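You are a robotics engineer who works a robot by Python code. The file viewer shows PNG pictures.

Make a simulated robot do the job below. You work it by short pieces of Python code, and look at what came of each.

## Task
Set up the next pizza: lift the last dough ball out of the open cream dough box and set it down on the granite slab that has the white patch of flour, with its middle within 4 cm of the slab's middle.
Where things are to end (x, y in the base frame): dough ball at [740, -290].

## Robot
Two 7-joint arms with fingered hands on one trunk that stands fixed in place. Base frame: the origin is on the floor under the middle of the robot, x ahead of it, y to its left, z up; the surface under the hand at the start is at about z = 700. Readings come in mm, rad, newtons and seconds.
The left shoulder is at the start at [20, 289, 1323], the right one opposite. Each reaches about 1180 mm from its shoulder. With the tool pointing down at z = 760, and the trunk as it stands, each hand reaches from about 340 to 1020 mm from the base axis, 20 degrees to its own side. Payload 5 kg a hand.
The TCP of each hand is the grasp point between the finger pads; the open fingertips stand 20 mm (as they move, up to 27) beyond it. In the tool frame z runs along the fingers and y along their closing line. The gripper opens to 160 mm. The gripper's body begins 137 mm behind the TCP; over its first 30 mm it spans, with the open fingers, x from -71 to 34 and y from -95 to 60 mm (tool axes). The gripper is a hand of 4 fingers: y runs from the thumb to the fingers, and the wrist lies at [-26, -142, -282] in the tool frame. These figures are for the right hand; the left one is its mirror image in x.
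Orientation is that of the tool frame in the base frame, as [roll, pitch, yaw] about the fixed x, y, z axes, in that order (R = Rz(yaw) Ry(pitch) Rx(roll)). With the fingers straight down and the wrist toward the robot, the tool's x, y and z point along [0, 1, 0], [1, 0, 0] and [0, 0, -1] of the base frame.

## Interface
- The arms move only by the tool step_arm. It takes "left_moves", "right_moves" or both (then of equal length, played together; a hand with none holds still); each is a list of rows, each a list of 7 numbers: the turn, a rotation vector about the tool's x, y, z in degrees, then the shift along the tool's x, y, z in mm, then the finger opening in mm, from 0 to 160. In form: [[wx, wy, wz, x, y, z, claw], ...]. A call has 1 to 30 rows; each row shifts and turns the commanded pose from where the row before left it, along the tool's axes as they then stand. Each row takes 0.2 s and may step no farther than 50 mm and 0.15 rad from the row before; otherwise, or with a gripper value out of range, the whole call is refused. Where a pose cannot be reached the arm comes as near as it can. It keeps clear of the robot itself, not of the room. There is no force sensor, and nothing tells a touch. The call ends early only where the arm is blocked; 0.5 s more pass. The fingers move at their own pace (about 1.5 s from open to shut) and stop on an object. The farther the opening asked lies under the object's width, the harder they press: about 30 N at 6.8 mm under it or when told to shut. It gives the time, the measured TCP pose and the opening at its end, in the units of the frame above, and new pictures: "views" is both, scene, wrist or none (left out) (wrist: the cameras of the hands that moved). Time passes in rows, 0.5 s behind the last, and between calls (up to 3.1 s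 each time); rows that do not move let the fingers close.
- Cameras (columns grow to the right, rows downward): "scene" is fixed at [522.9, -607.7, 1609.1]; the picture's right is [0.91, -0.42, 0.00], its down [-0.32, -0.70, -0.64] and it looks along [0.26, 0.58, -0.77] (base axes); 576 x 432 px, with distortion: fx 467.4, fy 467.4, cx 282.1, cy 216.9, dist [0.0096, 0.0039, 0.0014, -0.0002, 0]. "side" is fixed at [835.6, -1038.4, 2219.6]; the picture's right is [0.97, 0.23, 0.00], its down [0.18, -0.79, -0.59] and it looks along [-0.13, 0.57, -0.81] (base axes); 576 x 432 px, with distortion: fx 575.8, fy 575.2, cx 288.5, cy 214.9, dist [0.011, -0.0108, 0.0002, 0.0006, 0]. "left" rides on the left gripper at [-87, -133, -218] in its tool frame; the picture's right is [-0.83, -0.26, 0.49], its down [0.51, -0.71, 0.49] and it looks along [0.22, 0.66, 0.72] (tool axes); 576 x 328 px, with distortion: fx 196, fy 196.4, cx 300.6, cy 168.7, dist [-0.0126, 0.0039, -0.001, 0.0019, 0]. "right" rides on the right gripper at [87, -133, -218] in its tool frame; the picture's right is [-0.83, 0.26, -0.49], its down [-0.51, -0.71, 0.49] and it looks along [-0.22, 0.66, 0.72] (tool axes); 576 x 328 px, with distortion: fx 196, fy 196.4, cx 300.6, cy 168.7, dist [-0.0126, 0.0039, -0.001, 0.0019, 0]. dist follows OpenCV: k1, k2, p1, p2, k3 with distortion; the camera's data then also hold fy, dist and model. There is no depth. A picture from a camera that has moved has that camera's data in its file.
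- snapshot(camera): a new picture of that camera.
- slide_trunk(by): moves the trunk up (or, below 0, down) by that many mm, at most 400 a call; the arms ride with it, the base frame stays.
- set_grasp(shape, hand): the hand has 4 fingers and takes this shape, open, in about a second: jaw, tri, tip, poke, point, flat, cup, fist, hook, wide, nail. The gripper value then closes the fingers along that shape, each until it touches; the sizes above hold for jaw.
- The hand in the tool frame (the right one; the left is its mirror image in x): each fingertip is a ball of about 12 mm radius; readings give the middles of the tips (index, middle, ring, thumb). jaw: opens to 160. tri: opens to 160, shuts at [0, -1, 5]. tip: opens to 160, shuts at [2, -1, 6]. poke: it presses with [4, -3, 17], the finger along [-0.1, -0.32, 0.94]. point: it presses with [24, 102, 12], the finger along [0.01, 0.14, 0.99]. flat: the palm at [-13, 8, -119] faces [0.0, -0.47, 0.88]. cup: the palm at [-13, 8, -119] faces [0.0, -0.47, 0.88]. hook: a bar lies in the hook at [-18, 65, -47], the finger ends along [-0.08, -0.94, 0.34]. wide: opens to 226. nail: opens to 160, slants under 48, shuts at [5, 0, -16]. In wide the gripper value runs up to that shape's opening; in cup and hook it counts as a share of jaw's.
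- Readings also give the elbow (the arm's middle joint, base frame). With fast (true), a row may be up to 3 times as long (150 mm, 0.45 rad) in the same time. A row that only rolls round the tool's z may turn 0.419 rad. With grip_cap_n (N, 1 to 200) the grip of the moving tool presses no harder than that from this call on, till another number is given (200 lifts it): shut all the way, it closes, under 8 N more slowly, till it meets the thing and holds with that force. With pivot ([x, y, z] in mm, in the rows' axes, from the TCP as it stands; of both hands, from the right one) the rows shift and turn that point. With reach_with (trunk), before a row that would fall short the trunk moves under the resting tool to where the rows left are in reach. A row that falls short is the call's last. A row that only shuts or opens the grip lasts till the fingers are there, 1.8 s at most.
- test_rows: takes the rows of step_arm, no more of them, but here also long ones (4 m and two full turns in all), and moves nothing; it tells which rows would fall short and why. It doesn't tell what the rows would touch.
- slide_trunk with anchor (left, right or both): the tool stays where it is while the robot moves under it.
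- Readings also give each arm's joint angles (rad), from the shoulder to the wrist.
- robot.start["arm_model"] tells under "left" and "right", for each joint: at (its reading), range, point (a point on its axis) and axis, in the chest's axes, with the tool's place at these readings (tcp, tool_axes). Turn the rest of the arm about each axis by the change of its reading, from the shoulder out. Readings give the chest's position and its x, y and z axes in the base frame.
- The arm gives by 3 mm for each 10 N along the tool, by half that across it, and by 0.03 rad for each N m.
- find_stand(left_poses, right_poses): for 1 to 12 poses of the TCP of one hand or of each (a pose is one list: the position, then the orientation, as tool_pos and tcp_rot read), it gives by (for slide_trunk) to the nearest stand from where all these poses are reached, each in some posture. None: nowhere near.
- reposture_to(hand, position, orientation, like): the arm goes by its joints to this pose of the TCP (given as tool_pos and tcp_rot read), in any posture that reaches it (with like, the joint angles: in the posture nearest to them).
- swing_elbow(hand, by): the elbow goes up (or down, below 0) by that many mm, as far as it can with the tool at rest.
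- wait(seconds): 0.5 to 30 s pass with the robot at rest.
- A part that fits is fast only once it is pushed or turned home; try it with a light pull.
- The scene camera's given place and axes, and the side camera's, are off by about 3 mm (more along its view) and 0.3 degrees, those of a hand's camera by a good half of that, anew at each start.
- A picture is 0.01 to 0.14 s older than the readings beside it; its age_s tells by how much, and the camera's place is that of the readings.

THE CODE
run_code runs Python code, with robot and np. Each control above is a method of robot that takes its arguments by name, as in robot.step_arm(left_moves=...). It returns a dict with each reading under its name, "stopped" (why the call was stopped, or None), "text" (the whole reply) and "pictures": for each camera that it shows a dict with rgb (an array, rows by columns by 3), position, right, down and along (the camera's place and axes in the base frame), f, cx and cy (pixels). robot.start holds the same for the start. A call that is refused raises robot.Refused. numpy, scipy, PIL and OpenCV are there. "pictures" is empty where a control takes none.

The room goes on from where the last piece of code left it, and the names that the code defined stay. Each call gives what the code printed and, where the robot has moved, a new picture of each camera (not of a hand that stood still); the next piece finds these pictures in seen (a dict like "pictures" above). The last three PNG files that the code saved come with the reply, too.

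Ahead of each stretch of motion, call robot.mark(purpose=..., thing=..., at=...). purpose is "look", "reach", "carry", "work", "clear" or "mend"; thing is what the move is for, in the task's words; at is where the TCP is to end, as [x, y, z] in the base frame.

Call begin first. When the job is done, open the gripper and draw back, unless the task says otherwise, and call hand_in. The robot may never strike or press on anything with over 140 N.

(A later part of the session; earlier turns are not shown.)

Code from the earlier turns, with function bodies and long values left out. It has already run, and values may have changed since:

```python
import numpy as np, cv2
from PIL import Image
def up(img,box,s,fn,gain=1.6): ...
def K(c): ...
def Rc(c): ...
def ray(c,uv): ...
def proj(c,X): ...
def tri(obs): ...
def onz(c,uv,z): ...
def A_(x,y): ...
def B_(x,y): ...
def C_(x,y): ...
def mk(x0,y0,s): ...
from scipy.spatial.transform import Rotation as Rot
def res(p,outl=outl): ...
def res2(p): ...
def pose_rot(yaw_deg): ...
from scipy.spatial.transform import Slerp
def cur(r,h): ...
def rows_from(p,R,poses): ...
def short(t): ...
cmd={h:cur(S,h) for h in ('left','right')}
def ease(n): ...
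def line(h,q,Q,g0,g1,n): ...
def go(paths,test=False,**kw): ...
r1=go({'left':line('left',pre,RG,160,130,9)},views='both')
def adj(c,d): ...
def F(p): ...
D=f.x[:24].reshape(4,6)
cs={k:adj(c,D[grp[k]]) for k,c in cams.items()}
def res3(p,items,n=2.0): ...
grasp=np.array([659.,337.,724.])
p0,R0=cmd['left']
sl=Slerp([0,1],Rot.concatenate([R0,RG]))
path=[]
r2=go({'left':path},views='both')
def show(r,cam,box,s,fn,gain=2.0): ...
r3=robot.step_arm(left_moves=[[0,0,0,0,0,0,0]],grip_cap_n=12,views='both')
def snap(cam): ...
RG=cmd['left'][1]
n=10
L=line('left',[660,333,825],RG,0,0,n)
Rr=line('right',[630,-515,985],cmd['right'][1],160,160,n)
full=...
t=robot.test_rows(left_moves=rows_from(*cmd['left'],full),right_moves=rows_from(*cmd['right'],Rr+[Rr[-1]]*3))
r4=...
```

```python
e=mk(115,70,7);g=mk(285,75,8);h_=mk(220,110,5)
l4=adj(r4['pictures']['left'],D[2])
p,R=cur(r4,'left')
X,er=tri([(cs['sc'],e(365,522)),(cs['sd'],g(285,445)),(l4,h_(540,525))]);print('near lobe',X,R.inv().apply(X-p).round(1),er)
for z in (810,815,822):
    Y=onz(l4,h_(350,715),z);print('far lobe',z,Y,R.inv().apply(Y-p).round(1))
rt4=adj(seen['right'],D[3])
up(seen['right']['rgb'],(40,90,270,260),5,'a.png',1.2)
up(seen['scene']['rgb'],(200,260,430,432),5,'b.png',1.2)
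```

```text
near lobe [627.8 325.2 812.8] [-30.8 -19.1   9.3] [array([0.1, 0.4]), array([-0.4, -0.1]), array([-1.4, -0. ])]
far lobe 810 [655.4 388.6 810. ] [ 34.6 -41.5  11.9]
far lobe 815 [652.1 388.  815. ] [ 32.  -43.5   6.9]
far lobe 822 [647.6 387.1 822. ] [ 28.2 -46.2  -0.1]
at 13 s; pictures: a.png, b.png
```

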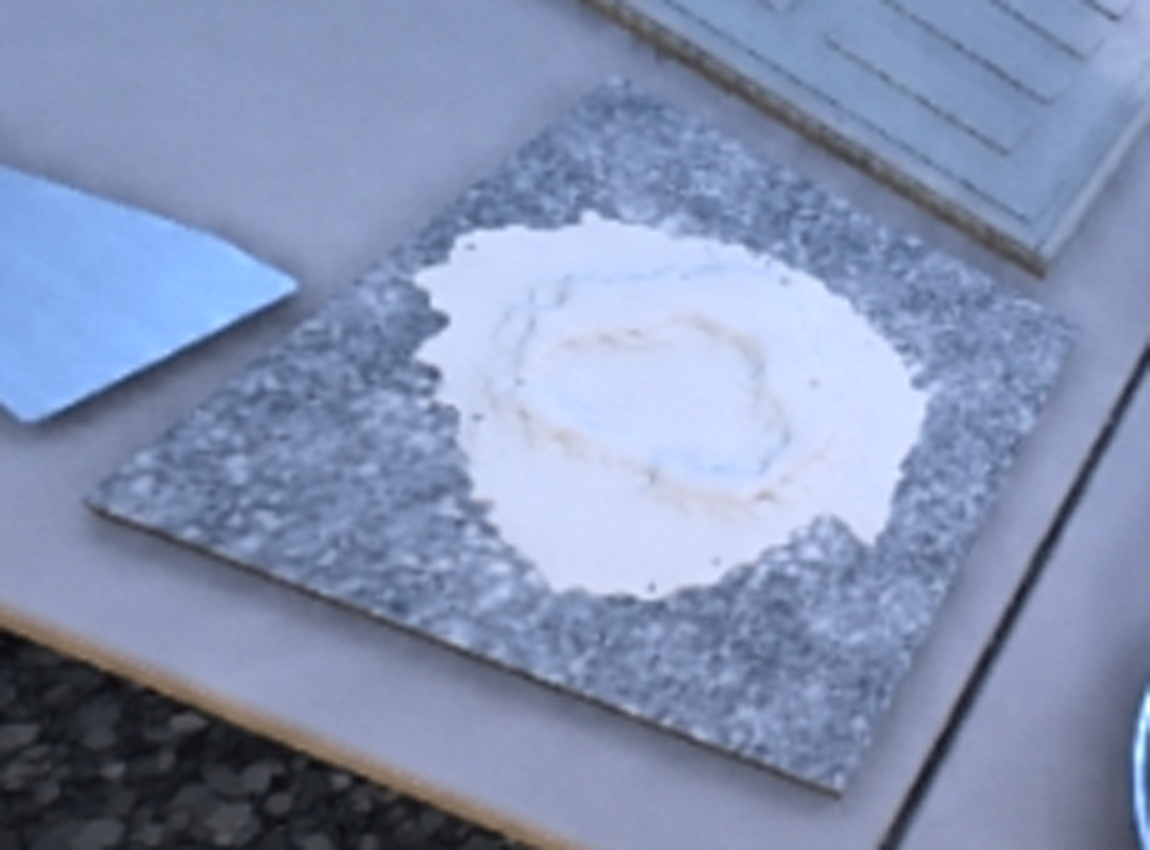

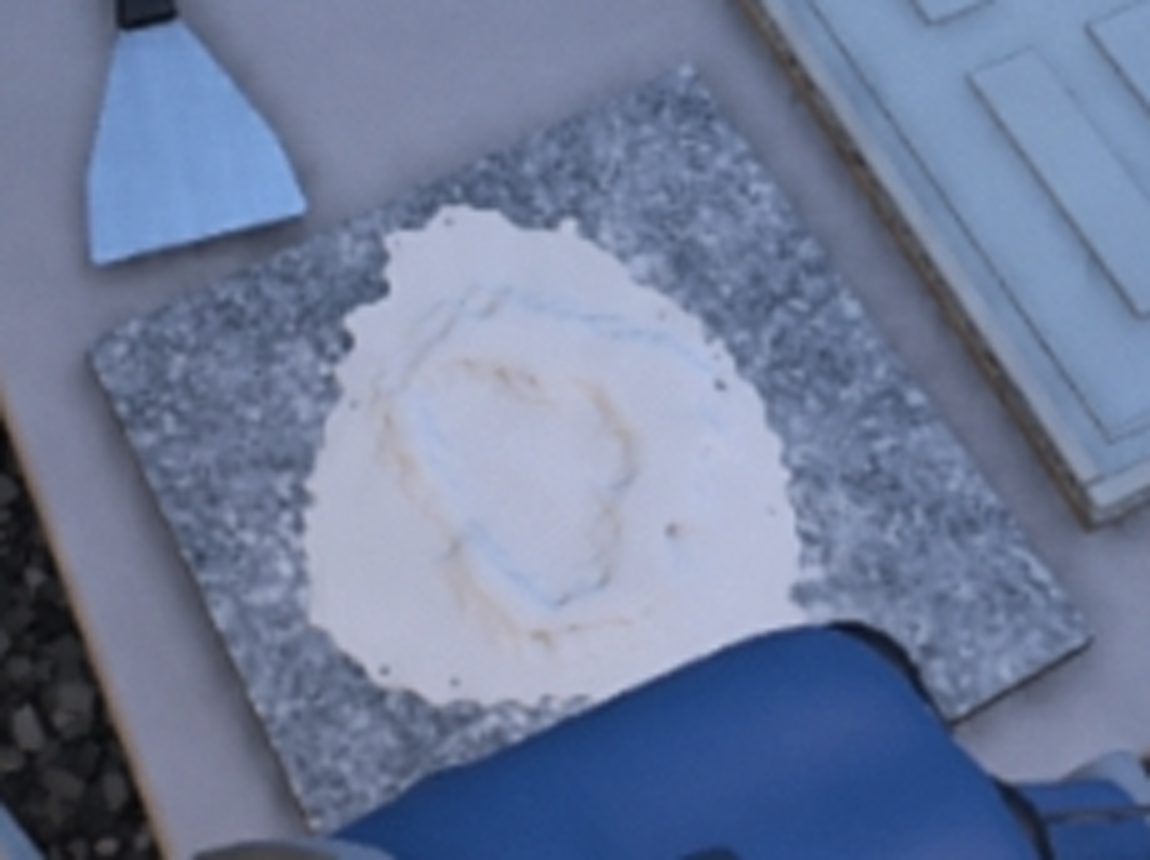

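```python
n5=snap('left');s5=snap('scene')
def crop(img,box,s,gain):
    x0,y0,x1,y1=box
    return cv2.resize(np.clip(img[y0:y1,x0:x1]*gain,0,255).astype(np.uint8),None,fx=s,fy=s,interpolation=cv2.INTER_CUBIC)
Image.fromarray(np.hstack([crop(i,(255,165,365,290),5,2.4) for i in (r4['pictures']['left']['rgb'],n5['rgb'])])).save('a.png')
Image.fromarray(np.hstack([crop(i,(135,95,215,165),7,2.0) for i in (r4['pictures']['scene']['rgb'],s5['rgb'])])).save('b.png')
print(robot.test_rows(left_moves=[[0,0,0,0,0,0,0]])['text'])
print(p+R.apply(np.array(r4['left_fingertips'])))
```

```text
every row is in reach
left fingertips at the last pose, as now bent (base frame): [[667.0, 318.0, 817.0], [687.0, 341.0, 816.0], [703.0, 365.0, 823.0], [630.0, 363.0, 819.0]]
[[666.75266311 317.14564428 814.73590801]
 [687.60973348 339.40382384 814.81374378]
 [703.76062531 364.36416111 820.69849158]
 [629.2687092  363.14983365 817.12499975]]
at 13 s; pictures: scene, side, a.png, b.png
```

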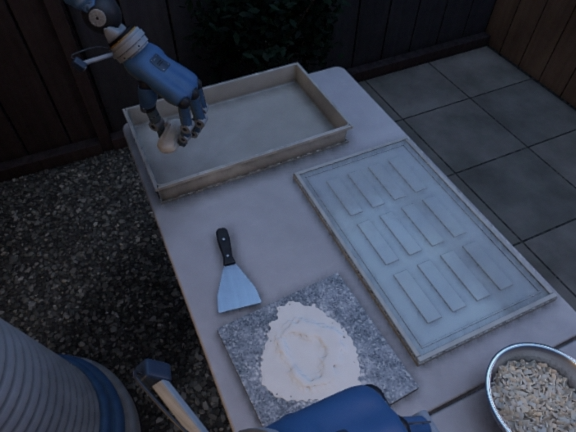

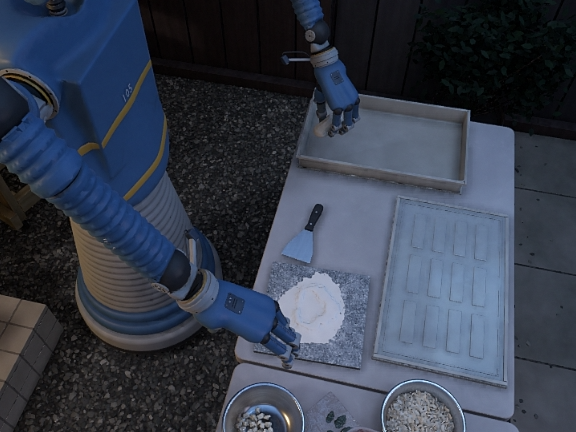

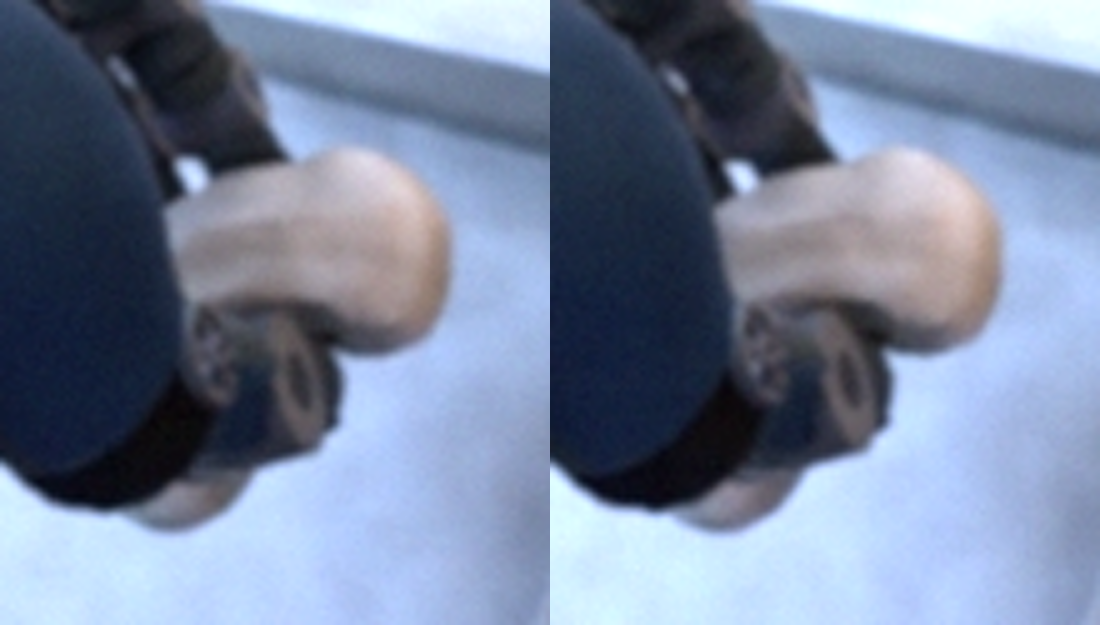

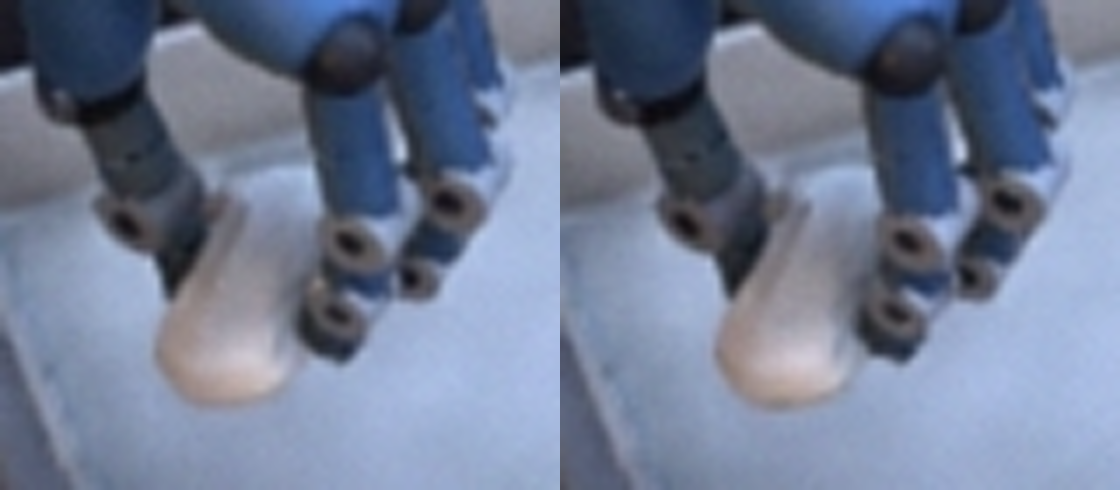

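```python
p0=np.array([662.7,335.1,822.]);cmd['left']=(p0,R)
tgt=np.array([745.,-304.,746.])
N=27;path=[]
for i in range(1,N+1):
    sh=0.5-0.5*np.cos(np.pi*min(1,i/23))
    sv=0.5-0.5*np.cos(np.pi*np.clip((i-13)/(N-13),0,1))
    q=p0+(tgt-p0)*np.array([sh,sh,sv]);q[2]+=8*np.sin(np.pi*min(1,i/16))
    path.append((q,RG,0))
print(np.array([q for q,_,_ in path]).round(0))
robot.mark(purpose='carry',thing='dough ball',at=tgt.tolist())
r5=go({'left':path},views='both')
up(r5['pictures']['scene']['rgb'],(210,250,410,420),5,'a.png',1.4);up(snap('right')['rgb'],(90,80,250,230),6,'b.png',1.3);up(r5['pictures']['left']['rgb'],(220,110,400,320),5,'c.png',1.6)
```

```text
[[ 663.  332.  824.]
 [ 664.  323.  825.]
 [ 666.  309.  826.]
 [ 669.  289.  828.]
 [ 672.  263.  829.]
 [ 676.  234.  829.]
 [ 680.  200.  830.]
 [ 685.  163.  830.]
 [ 690.  123.  830.]
 [ 695.   81.  829.]
 [ 701.   37.  829.]
 [ 707.   -6.  828.]
 [ 712.  -49.  826.]
 [ 718.  -91.  824.]
 [ 723. -131.  820.]
 [ 728. -169.  814.]
 [ 732. -203.  808.]
 [ 736. -232.  800.]
 [ 739. -257.  792.]
 [ 742. -278.  784.]
 [ 743. -292.  776.]
 [ 745. -301.  768.]
 [ 745. -304.  760.]
 [ 745. -304.  754.]
 [ 745. -304.  750.]
 [ 745. -304.  747.]
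 [ 745. -304.  746.]]
left_moves 27 max step 44.0 0.2
every row is in reach
time: 19.2
left_tool_pos: [747.3, -305.5, 749.5]
left_tcp_rot: [-3.128, 0.0, 0.828]
left_gripper_width: 4.1
left_shape: jaw
left_fingertips: [[-11.8, 7.2, 6.5], [19.8, 7.5, 6.2], [47.9, 7.0, 0.5], [-1.4, -34.8, 6.3]]
left_joint angles: [1.372, -0.384, 0.909, 0.625, -1.51, -0.478, 0.475]
left_elbow: [411.6, 97.3, 1224.3]
right_tool_pos: [627.8, -515.4, 987.9]
right_tcp_rot: [-3.14, 0.0, 1.572]
right_gripper_width: 159.8
right_shape: jaw
right_fingertips: [[10.9, 90.9, 4.9], [-19.1, 92.1, 6.6], [-47.7, 92.8, 1.0], [0.2, -93.7, 2.6]]
right_joint angles: [2.59, 0.56, -0.272, 2.016, -0.487, 0.157, -0.131]
right_elbow: [246.5, -533.8, 1625.8]
left joints allow a turn about the tool's z of: [0.0, 0.0]
trunk travel left (down, up): [-325.0, 365.0]
chest position: [19.6, 2.7, 1322.7]
chest axes: [[0.9999, -0.0003, -0.0142], [0.0002, 1.0, -0.0014], [0.0142, 0.0014, 0.9999]]
at 20 s; pictures: scene, left, side, a.png, b.png, c.png
```

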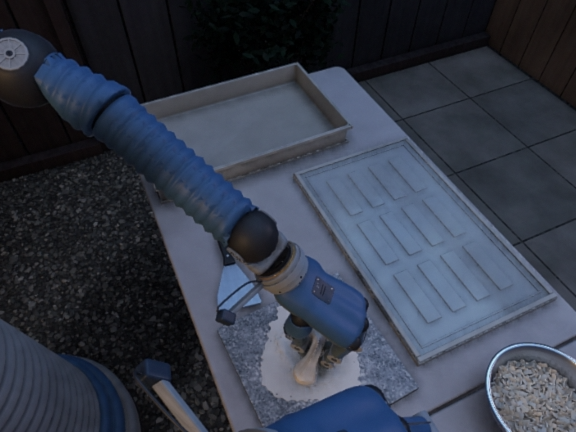

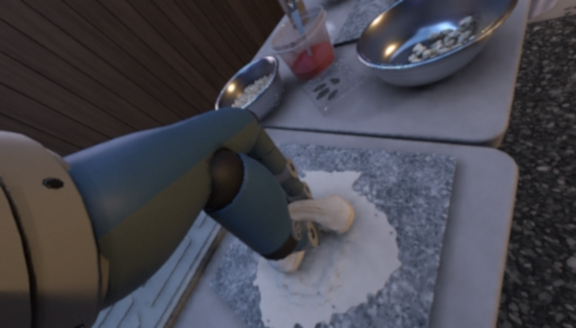

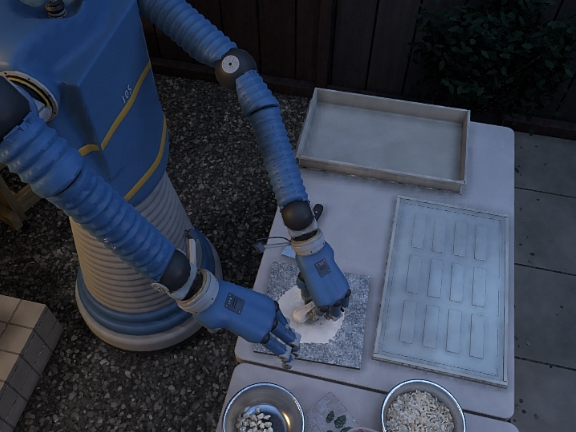

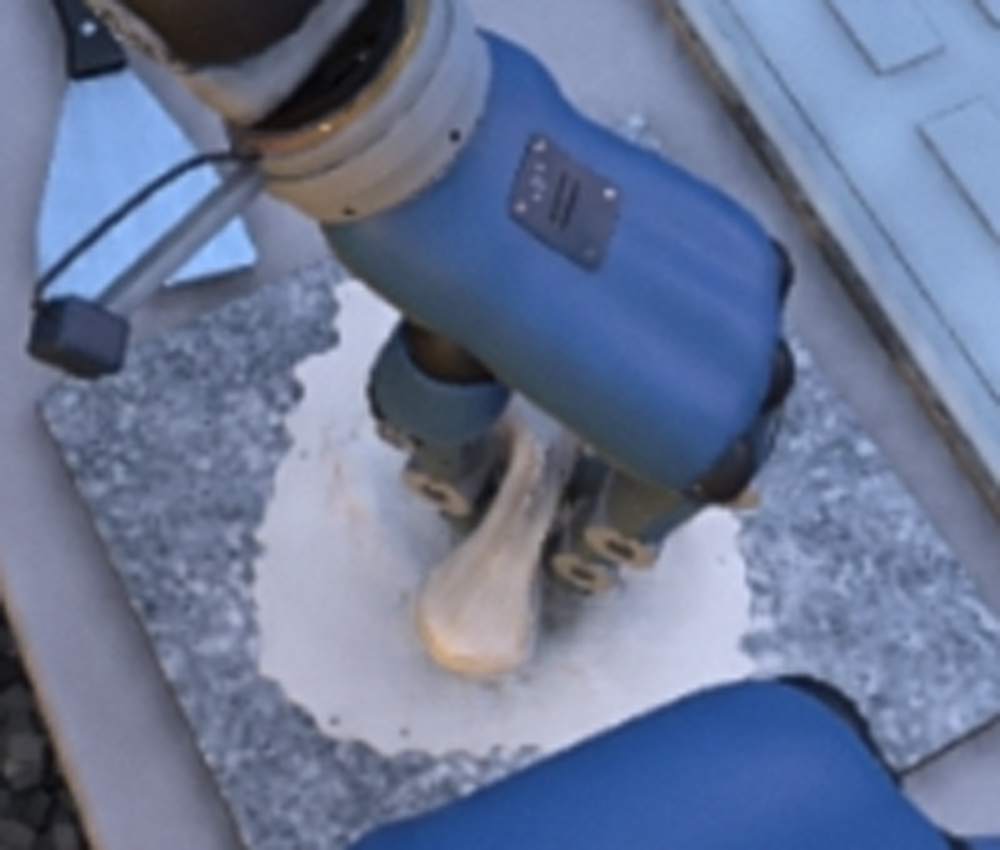

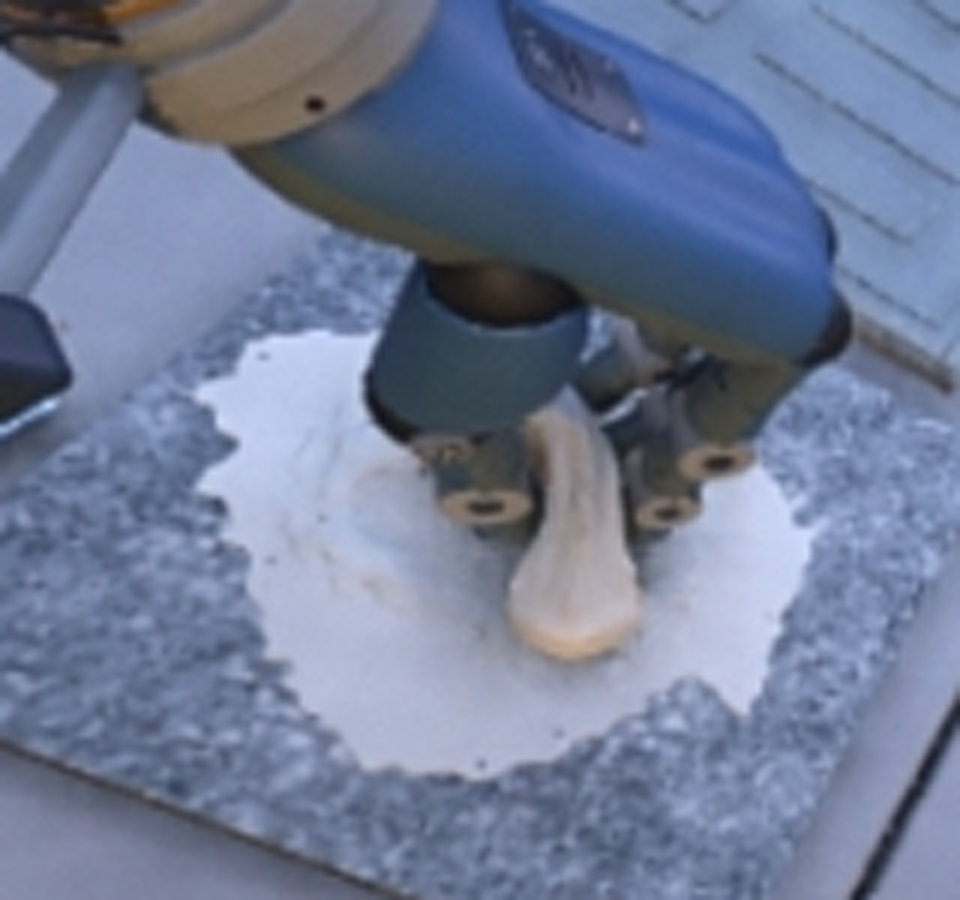

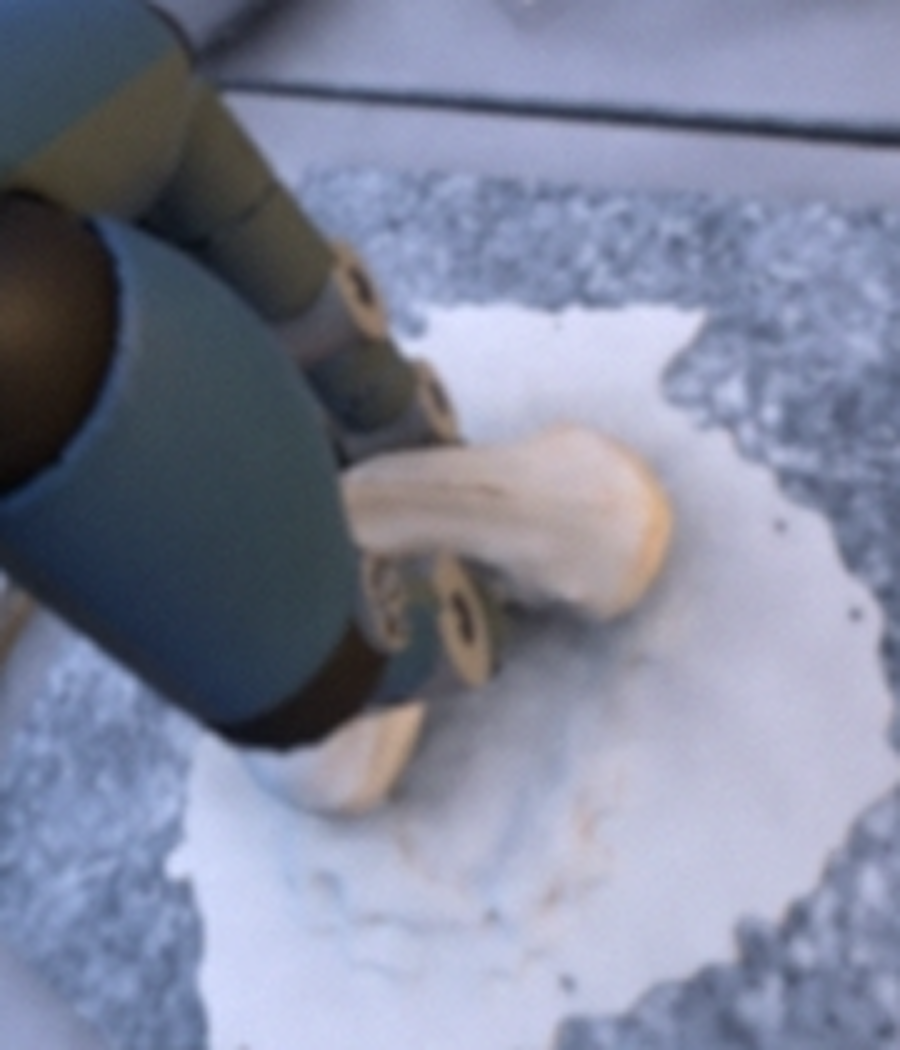

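```python
p,R=cur(r5,'left')
rt5=adj(snap('right'),D[3]);l5=adj(r5['pictures']['left'],D[2])
X,er=tri([(cs['sc'],mk(210,250,5)(478,620)),(rt5,mk(90,80,6)(575,600)),(l5,mk(220,110,5)(595,520))]);print('near lobe',X,er,'far lobe',onz(l5,mk(220,110,5)(335,720),X[2]))
drop=float(np.clip(X[2]-20-712,0,8))+3
print('drop',drop)
q0=cmd['left'][0].copy()
path=[(q0-[0,0,drop*s],RG,g) for s,g in ((0.6,0),(1,20),(1,45),(1,70),(1,95),(1,115),(1,120),(1,120))]
robot.mark(purpose='clear',thing='dough ball',at=(q0-[0,0,drop]).tolist())
r6=go({'left':path},views='both')
up(r6['pictures']['scene']['rgb'],(210,250,410,420),5,'a.png',1.4);up(snap('right')['rgb'],(90,80,250,230),6,'b.png',1.3);up(r6['pictures']['left']['rgb'],(220,110,400,320),5,'c.png',1.6)
```

```text
near lobe [ 700.5 -320.8  737.1] [array([-0.4,  0.2]), array([-0.2,  0.7]), array([-2.1, -0.4])] far lobe [ 743.4 -247.5  737.1]
drop 8.100000000000023
left_moves 8 max step 4.9 0.0
every row is in reach
time: 28.8
left_tool_pos: [745.5, -302.5, 737.4]
left_tcp_rot: [-3.132, 0.001, 0.832]
left_gripper_width: 116.7
left_shape: jaw
left_fingertips: [[-11.8, 71.8, 6.2], [18.8, 72.4, 5.8], [49.1, 72.8, 0.2], [0.0, -73.9, 3.6]]
left_joint angles: [1.353, -0.374, 0.93, 0.63, -1.56, -0.476, 0.49]
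left_elbow: [411.9, 98.3, 1211.6]
right_tool_pos: [628.3, -515.3, 987.9]
right_tcp_rot: [-3.14, 0.0, 1.572]
right_gripper_width: 159.8
right_shape: jaw
right_fingertips: [[10.9, 90.9, 4.9], [-19.1, 92.1, 6.6], [-47.7, 92.8, 1.0], [0.2, -93.7, 2.6]]
right_joint angles: [2.597, 0.557, -0.274, 2.019, -0.487, 0.152, -0.131]
right_elbow: [242.1, -532.0, 1623.6]
left joints allow a turn about the tool's z of: [0.0, 0.0]
trunk travel left (down, up): [-325.0, 365.0]
chest position: [19.8, 1.8, 1320.0]
chest axes: [[0.9999, -0.0002, -0.0144], [0.0001, 1.0, -0.0011], [0.0144, 0.0011, 0.9999]]
at 29 s; pictures: scene, left, side, a.png, b.png, c.png
```

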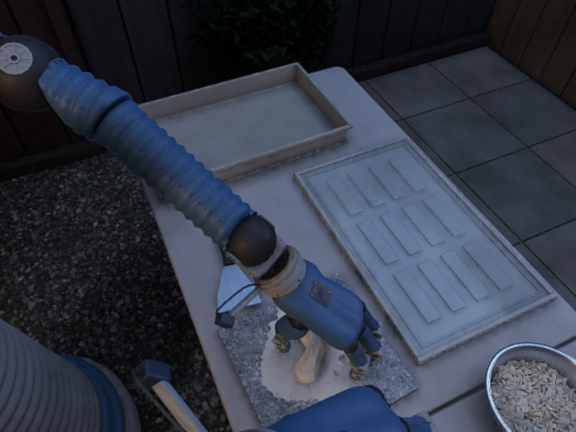

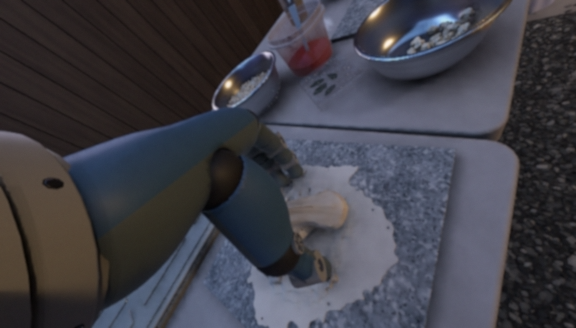

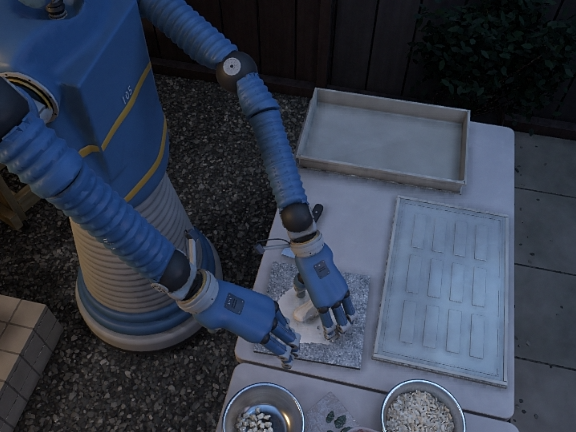

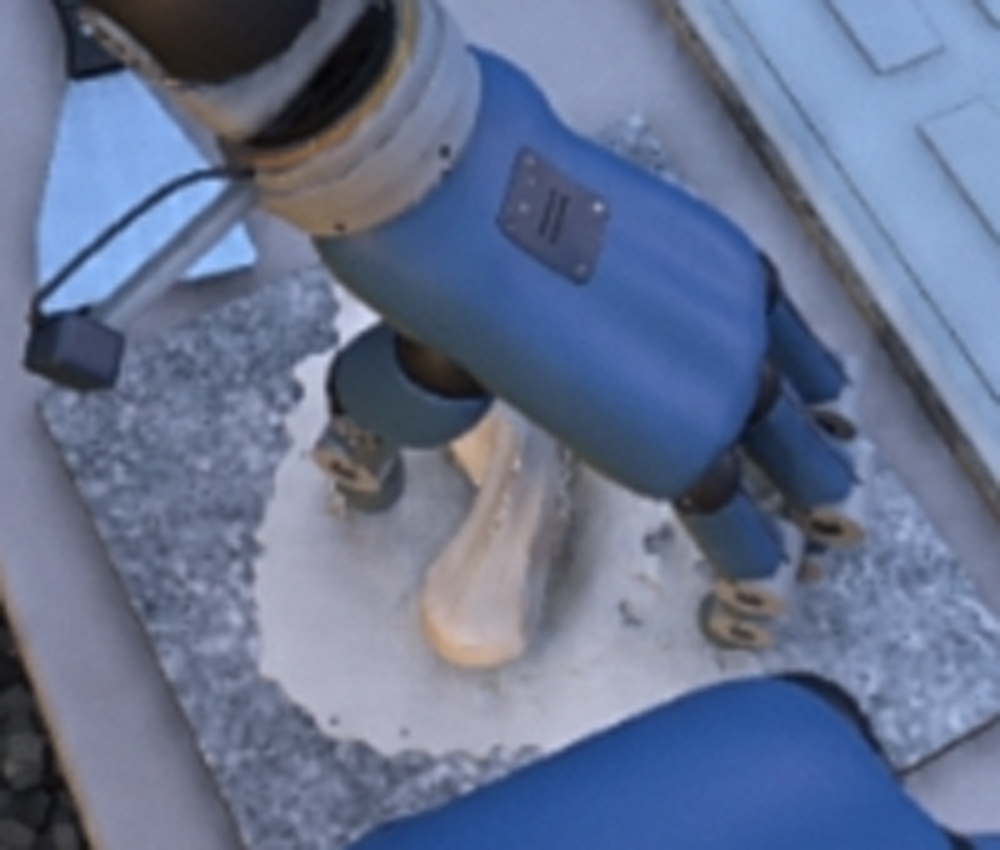

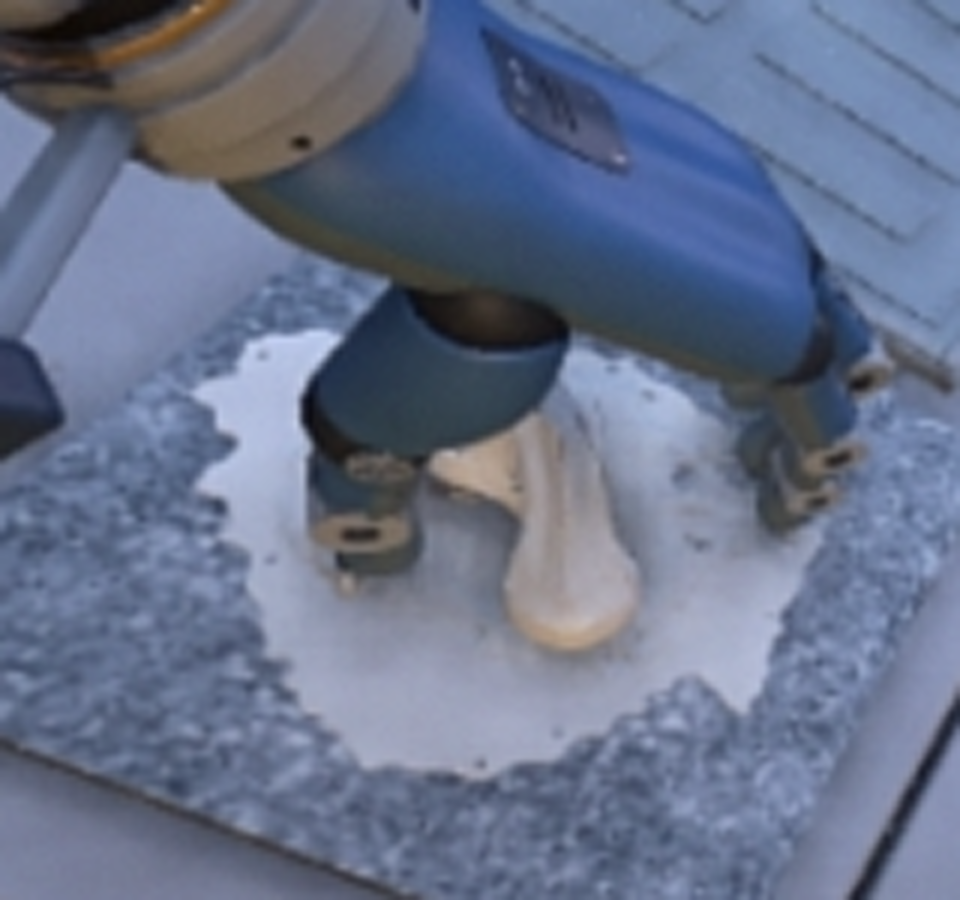

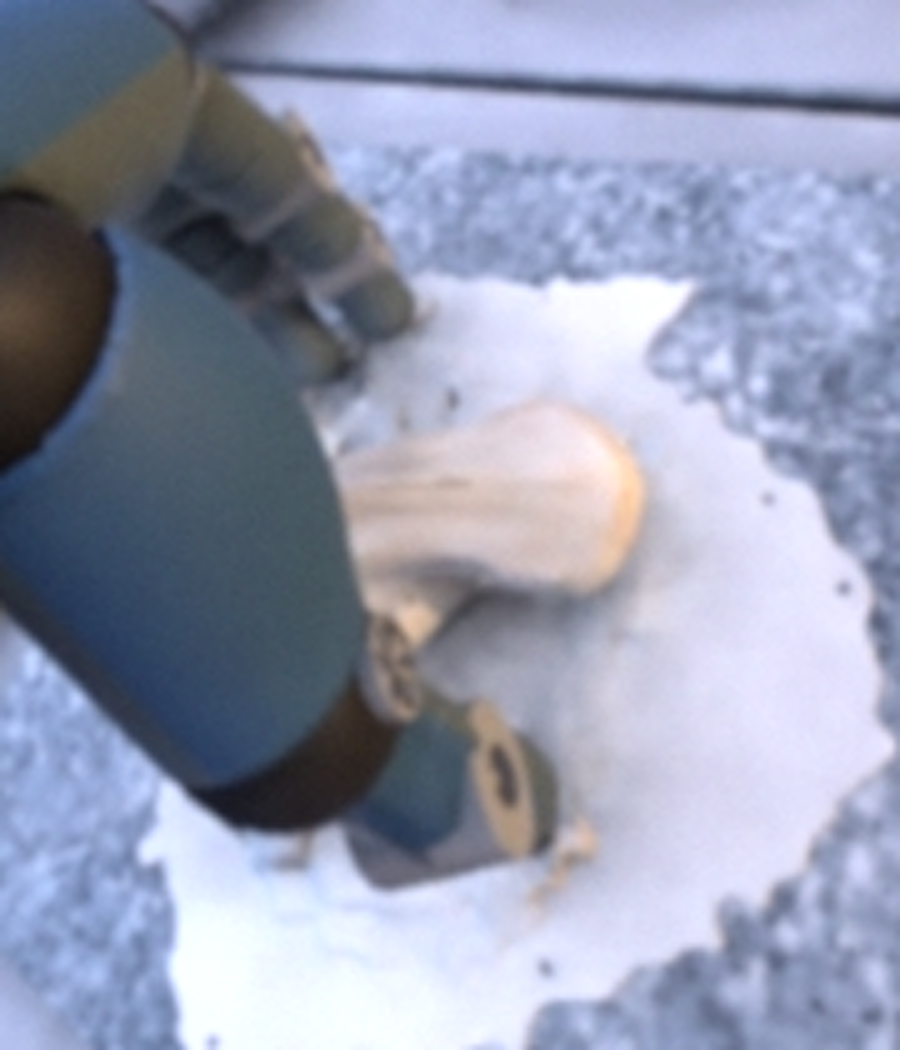

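```python
p0=cmd['left'][0].copy();end=np.array([705.,-60.,920.])
N=12;path=[]
for i in range(1,N+1):
    sv=0.5-0.5*np.cos(np.pi*min(1,i/9))
    sh=0.5-0.5*np.cos(np.pi*np.clip((i-3)/(N-3),0,1))
    path.append((p0+(end-p0)*np.array([sh,sh,sv]),RG,120))
print(np.array([q for q,_,_ in path]).round(0))
robot.mark(purpose='clear',thing='dough ball',at=end.tolist())
r7=go({'left':path},views='both')
rt7=snap('right');sd7=snap('side');sc7=snap('scene');l7=snap('left')
up(sc7['rgb'],(250,295,370,405),8,'a.png',1.5);up(rt7['rgb'],(120,115,230,215),9,'b.png',1.3);up(l7['rgb'],(280,40,440,180),6,'c.png',1.5)
```

```text
[[ 745. -304.  743.]
 [ 745. -304.  759.]
 [ 745. -304.  783.]
 [ 744. -297.  813.]
 [ 740. -275.  845.]
 [ 735. -243.  874.]
 [ 728. -203.  899.]
 [ 722. -161.  915.]
 [ 715. -121.  920.]
 [ 710.  -89.  920.]
 [ 706.  -67.  920.]
 [ 705.  -60.  920.]]
left_moves 12 max step 47.1 0.0
every row is in reach
time: 32.5
left_tool_pos: [705.6, -59.4, 921.6]
left_tcp_rot: [3.141, 0.001, 0.827]
left_gripper_width: 116.7
left_shape: jaw
left_fingertips: [[-9.5, 72.0, 6.1], [18.8, 72.4, 5.8], [49.1, 72.8, 0.2], [0.0, -73.9, 3.6]]
left_joint angles: [1.902, 0.209, 0.857, 1.642, -1.932, -0.436, 1.025]
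left_elbow: [444.2, 360.7, 1446.5]
right_tool_pos: [627.8, -515.9, 987.8]
right_tcp_rot: [-3.14, -0.002, 1.572]
right_gripper_width: 159.8
right_shape: jaw
right_fingertips: [[10.9, 90.9, 4.9], [-19.1, 92.1, 6.6], [-47.7, 92.8, 1.0], [0.2, -93.7, 2.6]]
right_joint angles: [2.592, 0.567, -0.276, 2.016, -0.49, 0.157, -0.133]
right_elbow: [243.4, -536.9, 1621.9]
left joints allow a turn about the tool's z of: [0.0, -2.443]
trunk travel left (down, up): [-325.0, 365.0]
chest position: [21.2, 4.9, 1324.2]
chest axes: [[0.9999, 0.0002, -0.0152], [-0.0003, 1.0, -0.0029], [0.0152, 0.0029, 0.9999]]
at 32 s; pictures: scene, left, side, a.png, b.png, c.png
```

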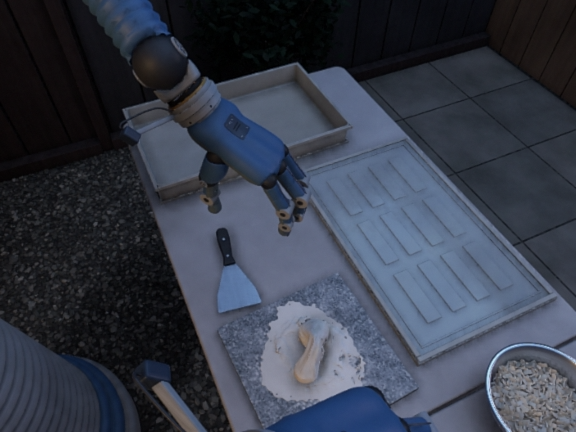

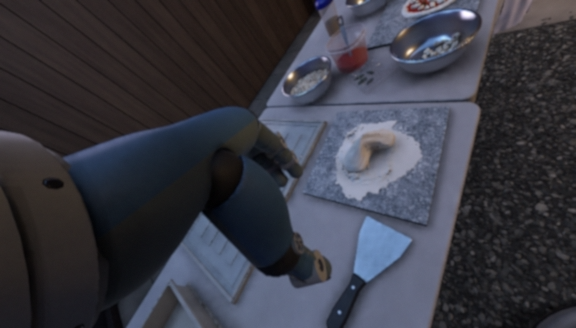

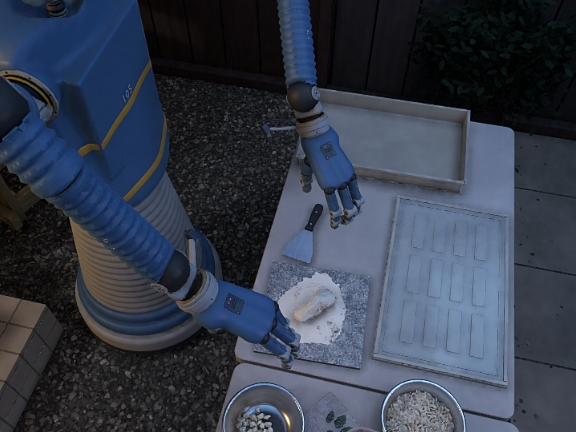

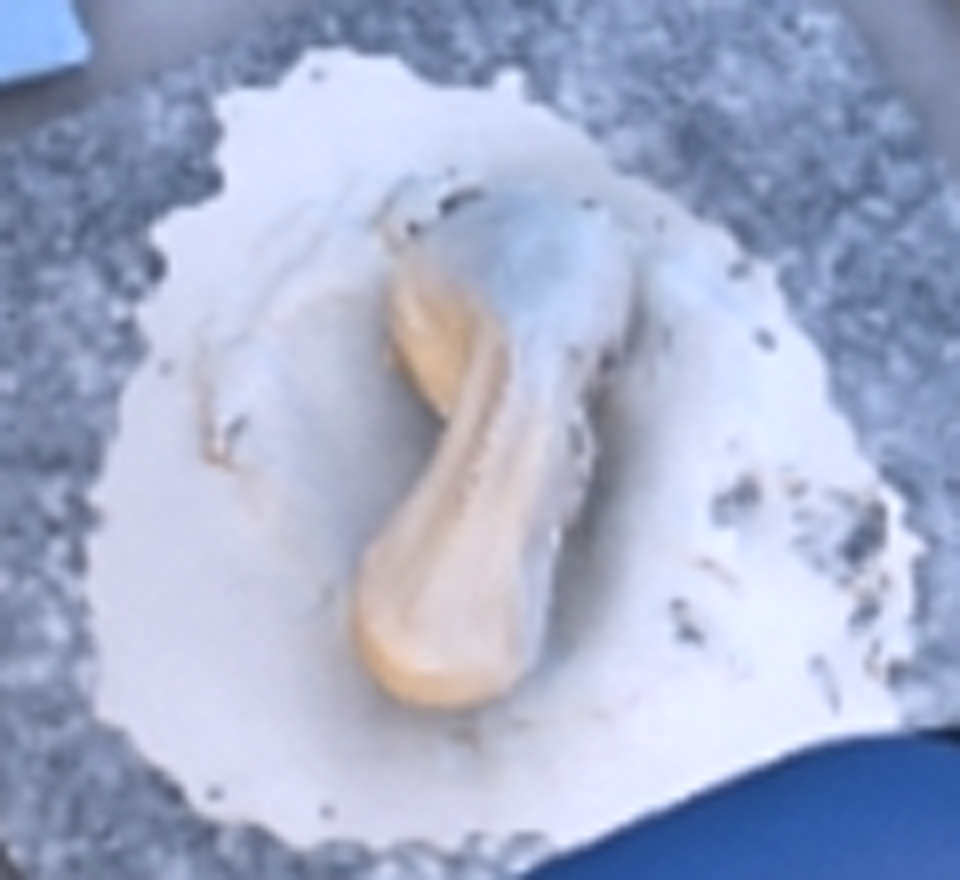

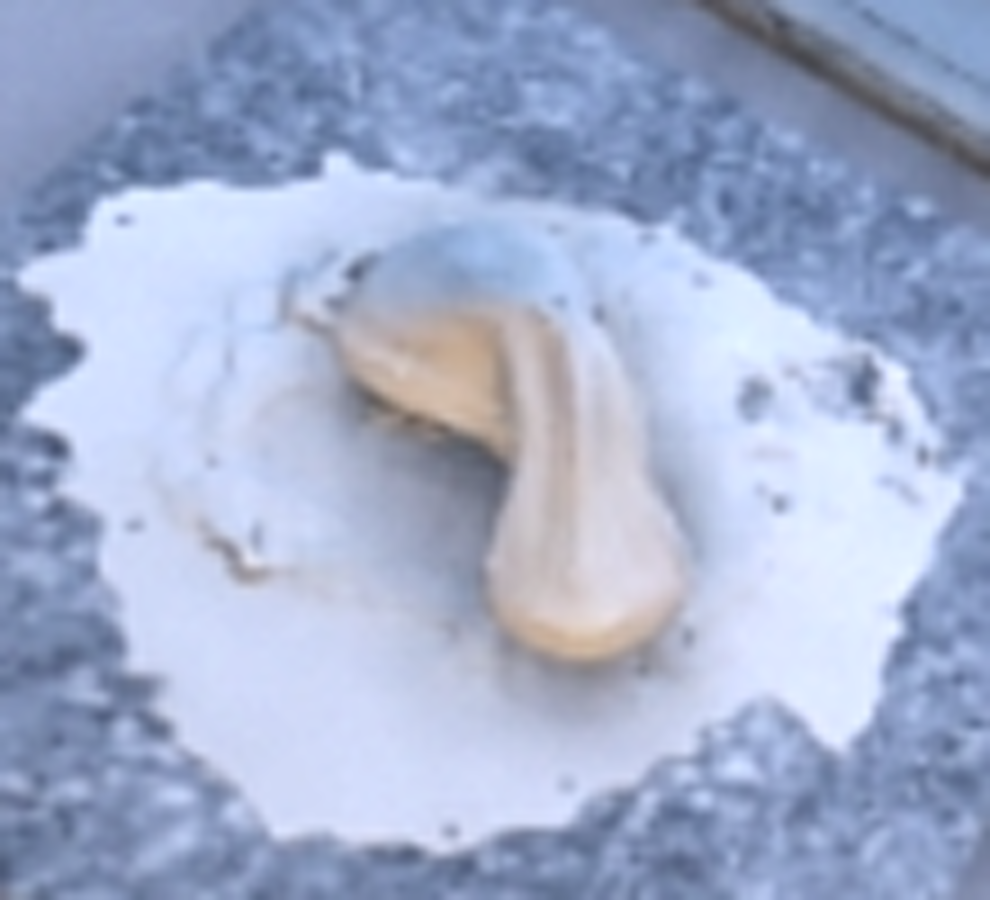

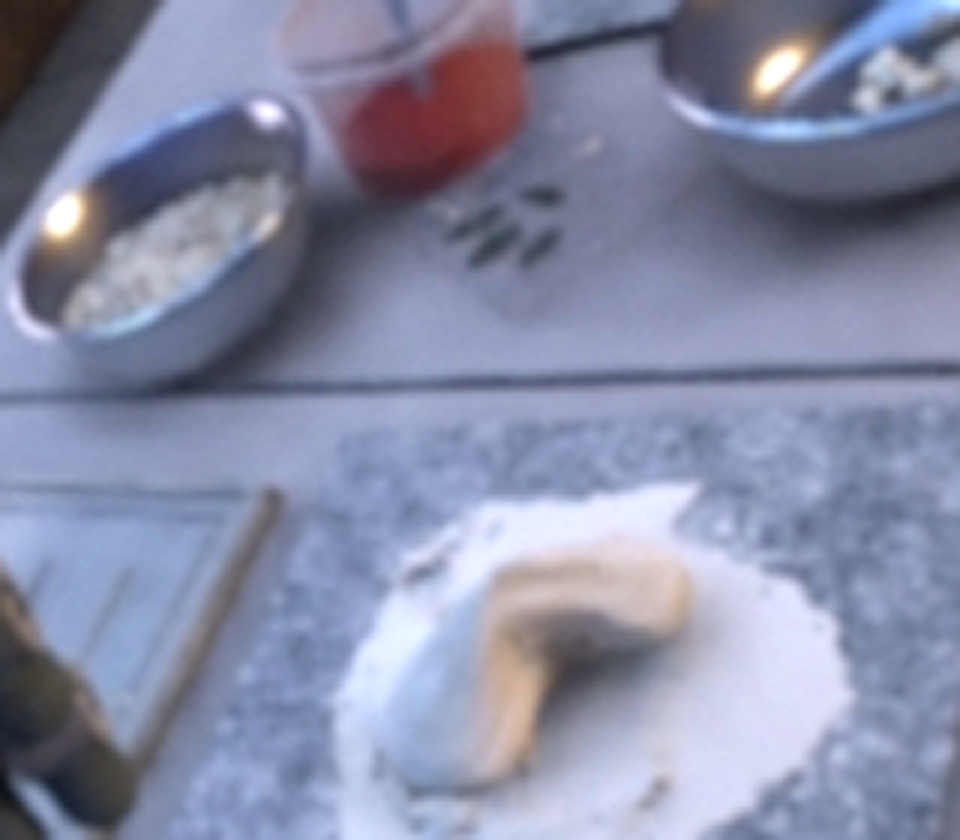

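```python
up(sd7['rgb'],(280,275,350,335),14,'a.png',1.25)
polys=[(adj(sc7,D[0]),mk(250,295,8),[(392,300),(400,255),(450,210),(520,183),(590,195),(632,250),(630,320),(595,390),(592,470),(560,530),(548,630),(510,690),(440,712),(380,685),(355,620),(365,550),(410,490),(445,425),(405,370)]),
(adj(rt7,D[3]),mk(120,115,9),[(335,335),(360,275),(420,228),(490,210),(560,235),(600,310),(640,390),(650,480),(690,560),(680,620),(640,652),(570,665),(510,635),(485,580),(500,510),(512,460),(440,425),(365,385)]),
(adj(l7,D[2]),mk(280,40,6),[(378,730),(400,670),(450,620),(490,570),(540,548),(640,535),(685,560),(692,610),(670,642),(600,660),(555,675),(540,720),(520,770),(470,793),(410,785)])]
gx,gy,gz=np.meshgrid(np.arange(640,840,2.5),np.arange(-390,-190,2.5),np.arange(714,810,2.5),indexing='ij')
G=np.c_[gx.ravel(),gy.ravel(),gz.ravel()]
def hull(polys):
    keep=np.ones(len(G),bool)
    for c,m,pp in polys:
        mask=np.zeros((432*4,576*4),np.uint8);cv2.fillPoly(mask,[(np.array([m(*q) for q in pp])*4).round().astype(np.int32)],1)
        idx=np.where(keep)[0];uv=(proj(c,G[idx])*4).round().astype(int)
        keep[idx]=mask[np.clip(uv[:,1],0,1727),np.clip(uv[:,0],0,2303)]>0
    return keep
keep=hull(polys);H=G[keep];print('vol cm3',len(H)*2.5**3/1000,'centroid',H.mean(0).round(1),H.min(0),H.max(0))
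w,v=np.linalg.eigh(np.cov(H[:,:2].T));print(v,[np.ptp(H[:,:2]@v[:,i]) for i in range(2)])
def hmap(keep,fn):
    hm=np.where(keep.reshape(gx.shape),gz,700).max(2)
    im=cv2.applyColorMap(np.clip((hm-700)*2.8,0,255).astype(np.uint8),cv2.COLORMAP_JET)[::-1,::-1,::-1]
    Image.fromarray(cv2.resize(np.ascontiguousarray(im),None,fx=8,fy=8,interpolation=cv2.INTER_NEAREST)).save(fn)
hmap(keep,'b.png')
```

```text
vol cm3 334.203125 centroid [ 733.7 -279.3  747.9] [ 680. -340.  714.] [ 792.5 -222.5  809. ]
[[-0.80200663  0.59731513]
 [ 0.59731513  0.80200663]] [np.float64(59.04324285942505), np.float64(135.02438064926653)]
at 32 s; pictures: a.png, b.png
```

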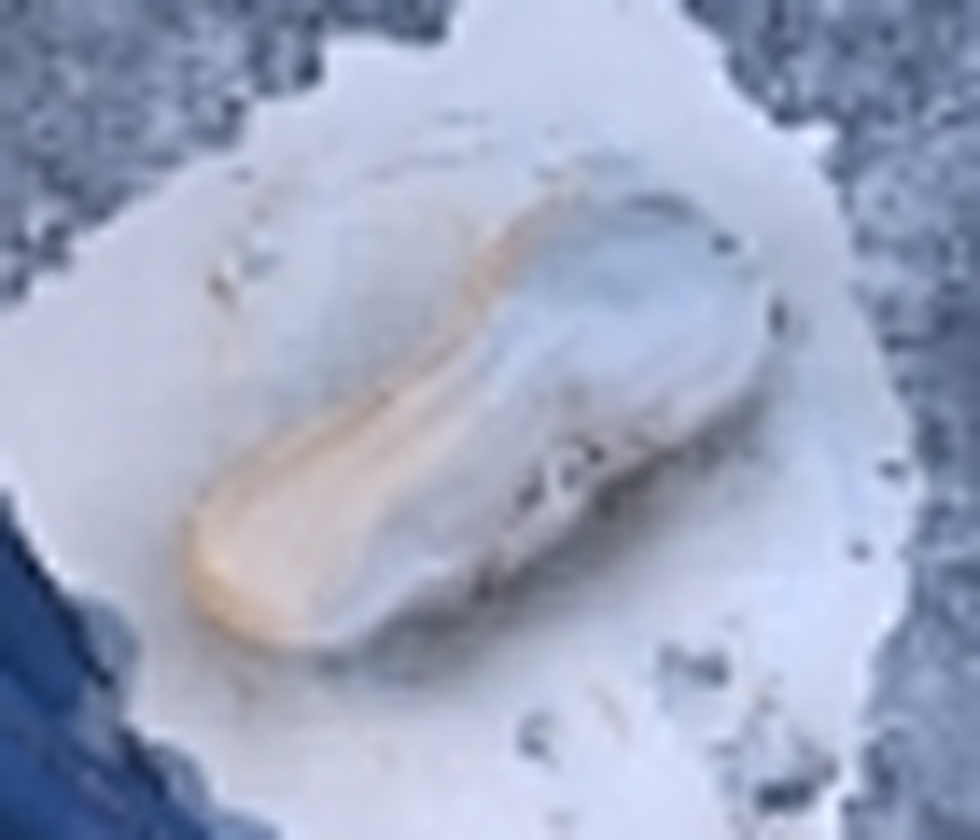

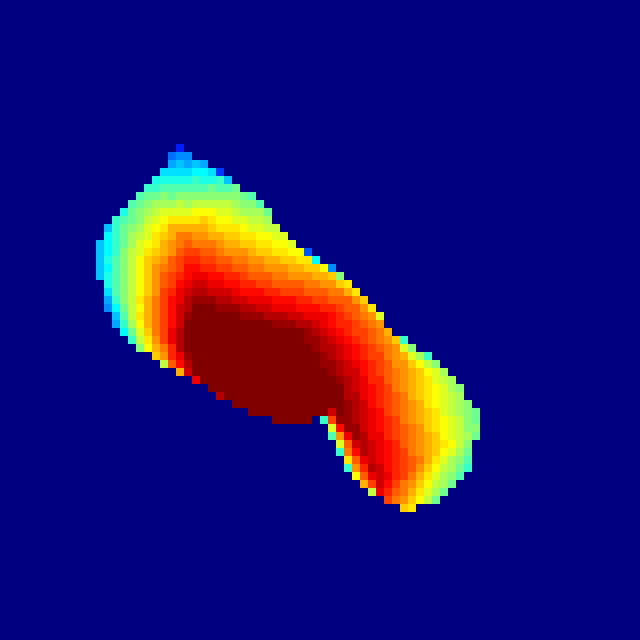

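```python
polys.append((adj(sd7,D[1]),mk(280,275,14),[(183,545),(205,490),(290,430),(400,380),(470,310),(530,250),(600,205),(670,195),(735,240),(772,300),(765,365),(690,430),(600,490),(540,545),(440,590),(340,645),(270,650),(210,610)]))
keep=hull(polys);H=G[keep];print('vol cm3',len(H)*2.5**3/1000,'centroid',H.mean(0).round(1),H.min(0),H.max(0))
w,v=np.linalg.eigh(np.cov(H[:,:2].T));print(v,[np.ptp(H[:,:2]@v[:,i]) for i in range(2)])
hmap(keep,'c.png')
rw=robot.wait(seconds=4)
rt8=snap('right');sc8=snap('scene');l8=snap('left')
Image.fromarray(np.hstack([crop(i['rgb'],(270,305,350,395),7,1.5) for i in (sc7,sc8)])).save('a.png')
Image.fromarray(np.hstack([crop(i['rgb'],(135,125,215,200),7,1.3) for i in (rt7,rt8)])).save('b.png')
```

```text
vol cm3 264.984375 centroid [ 735.8 -281.1  742.7] [ 682.5 -340.   714. ] [ 787.5 -222.5  794. ]
[[-0.79212394  0.61036028]
 [ 0.61036028  0.79212394]] [np.float64(56.55377774106387), np.float64(134.43655456646587)]
at 36 s; pictures: scene, side, c.png, a.png, b.png
```

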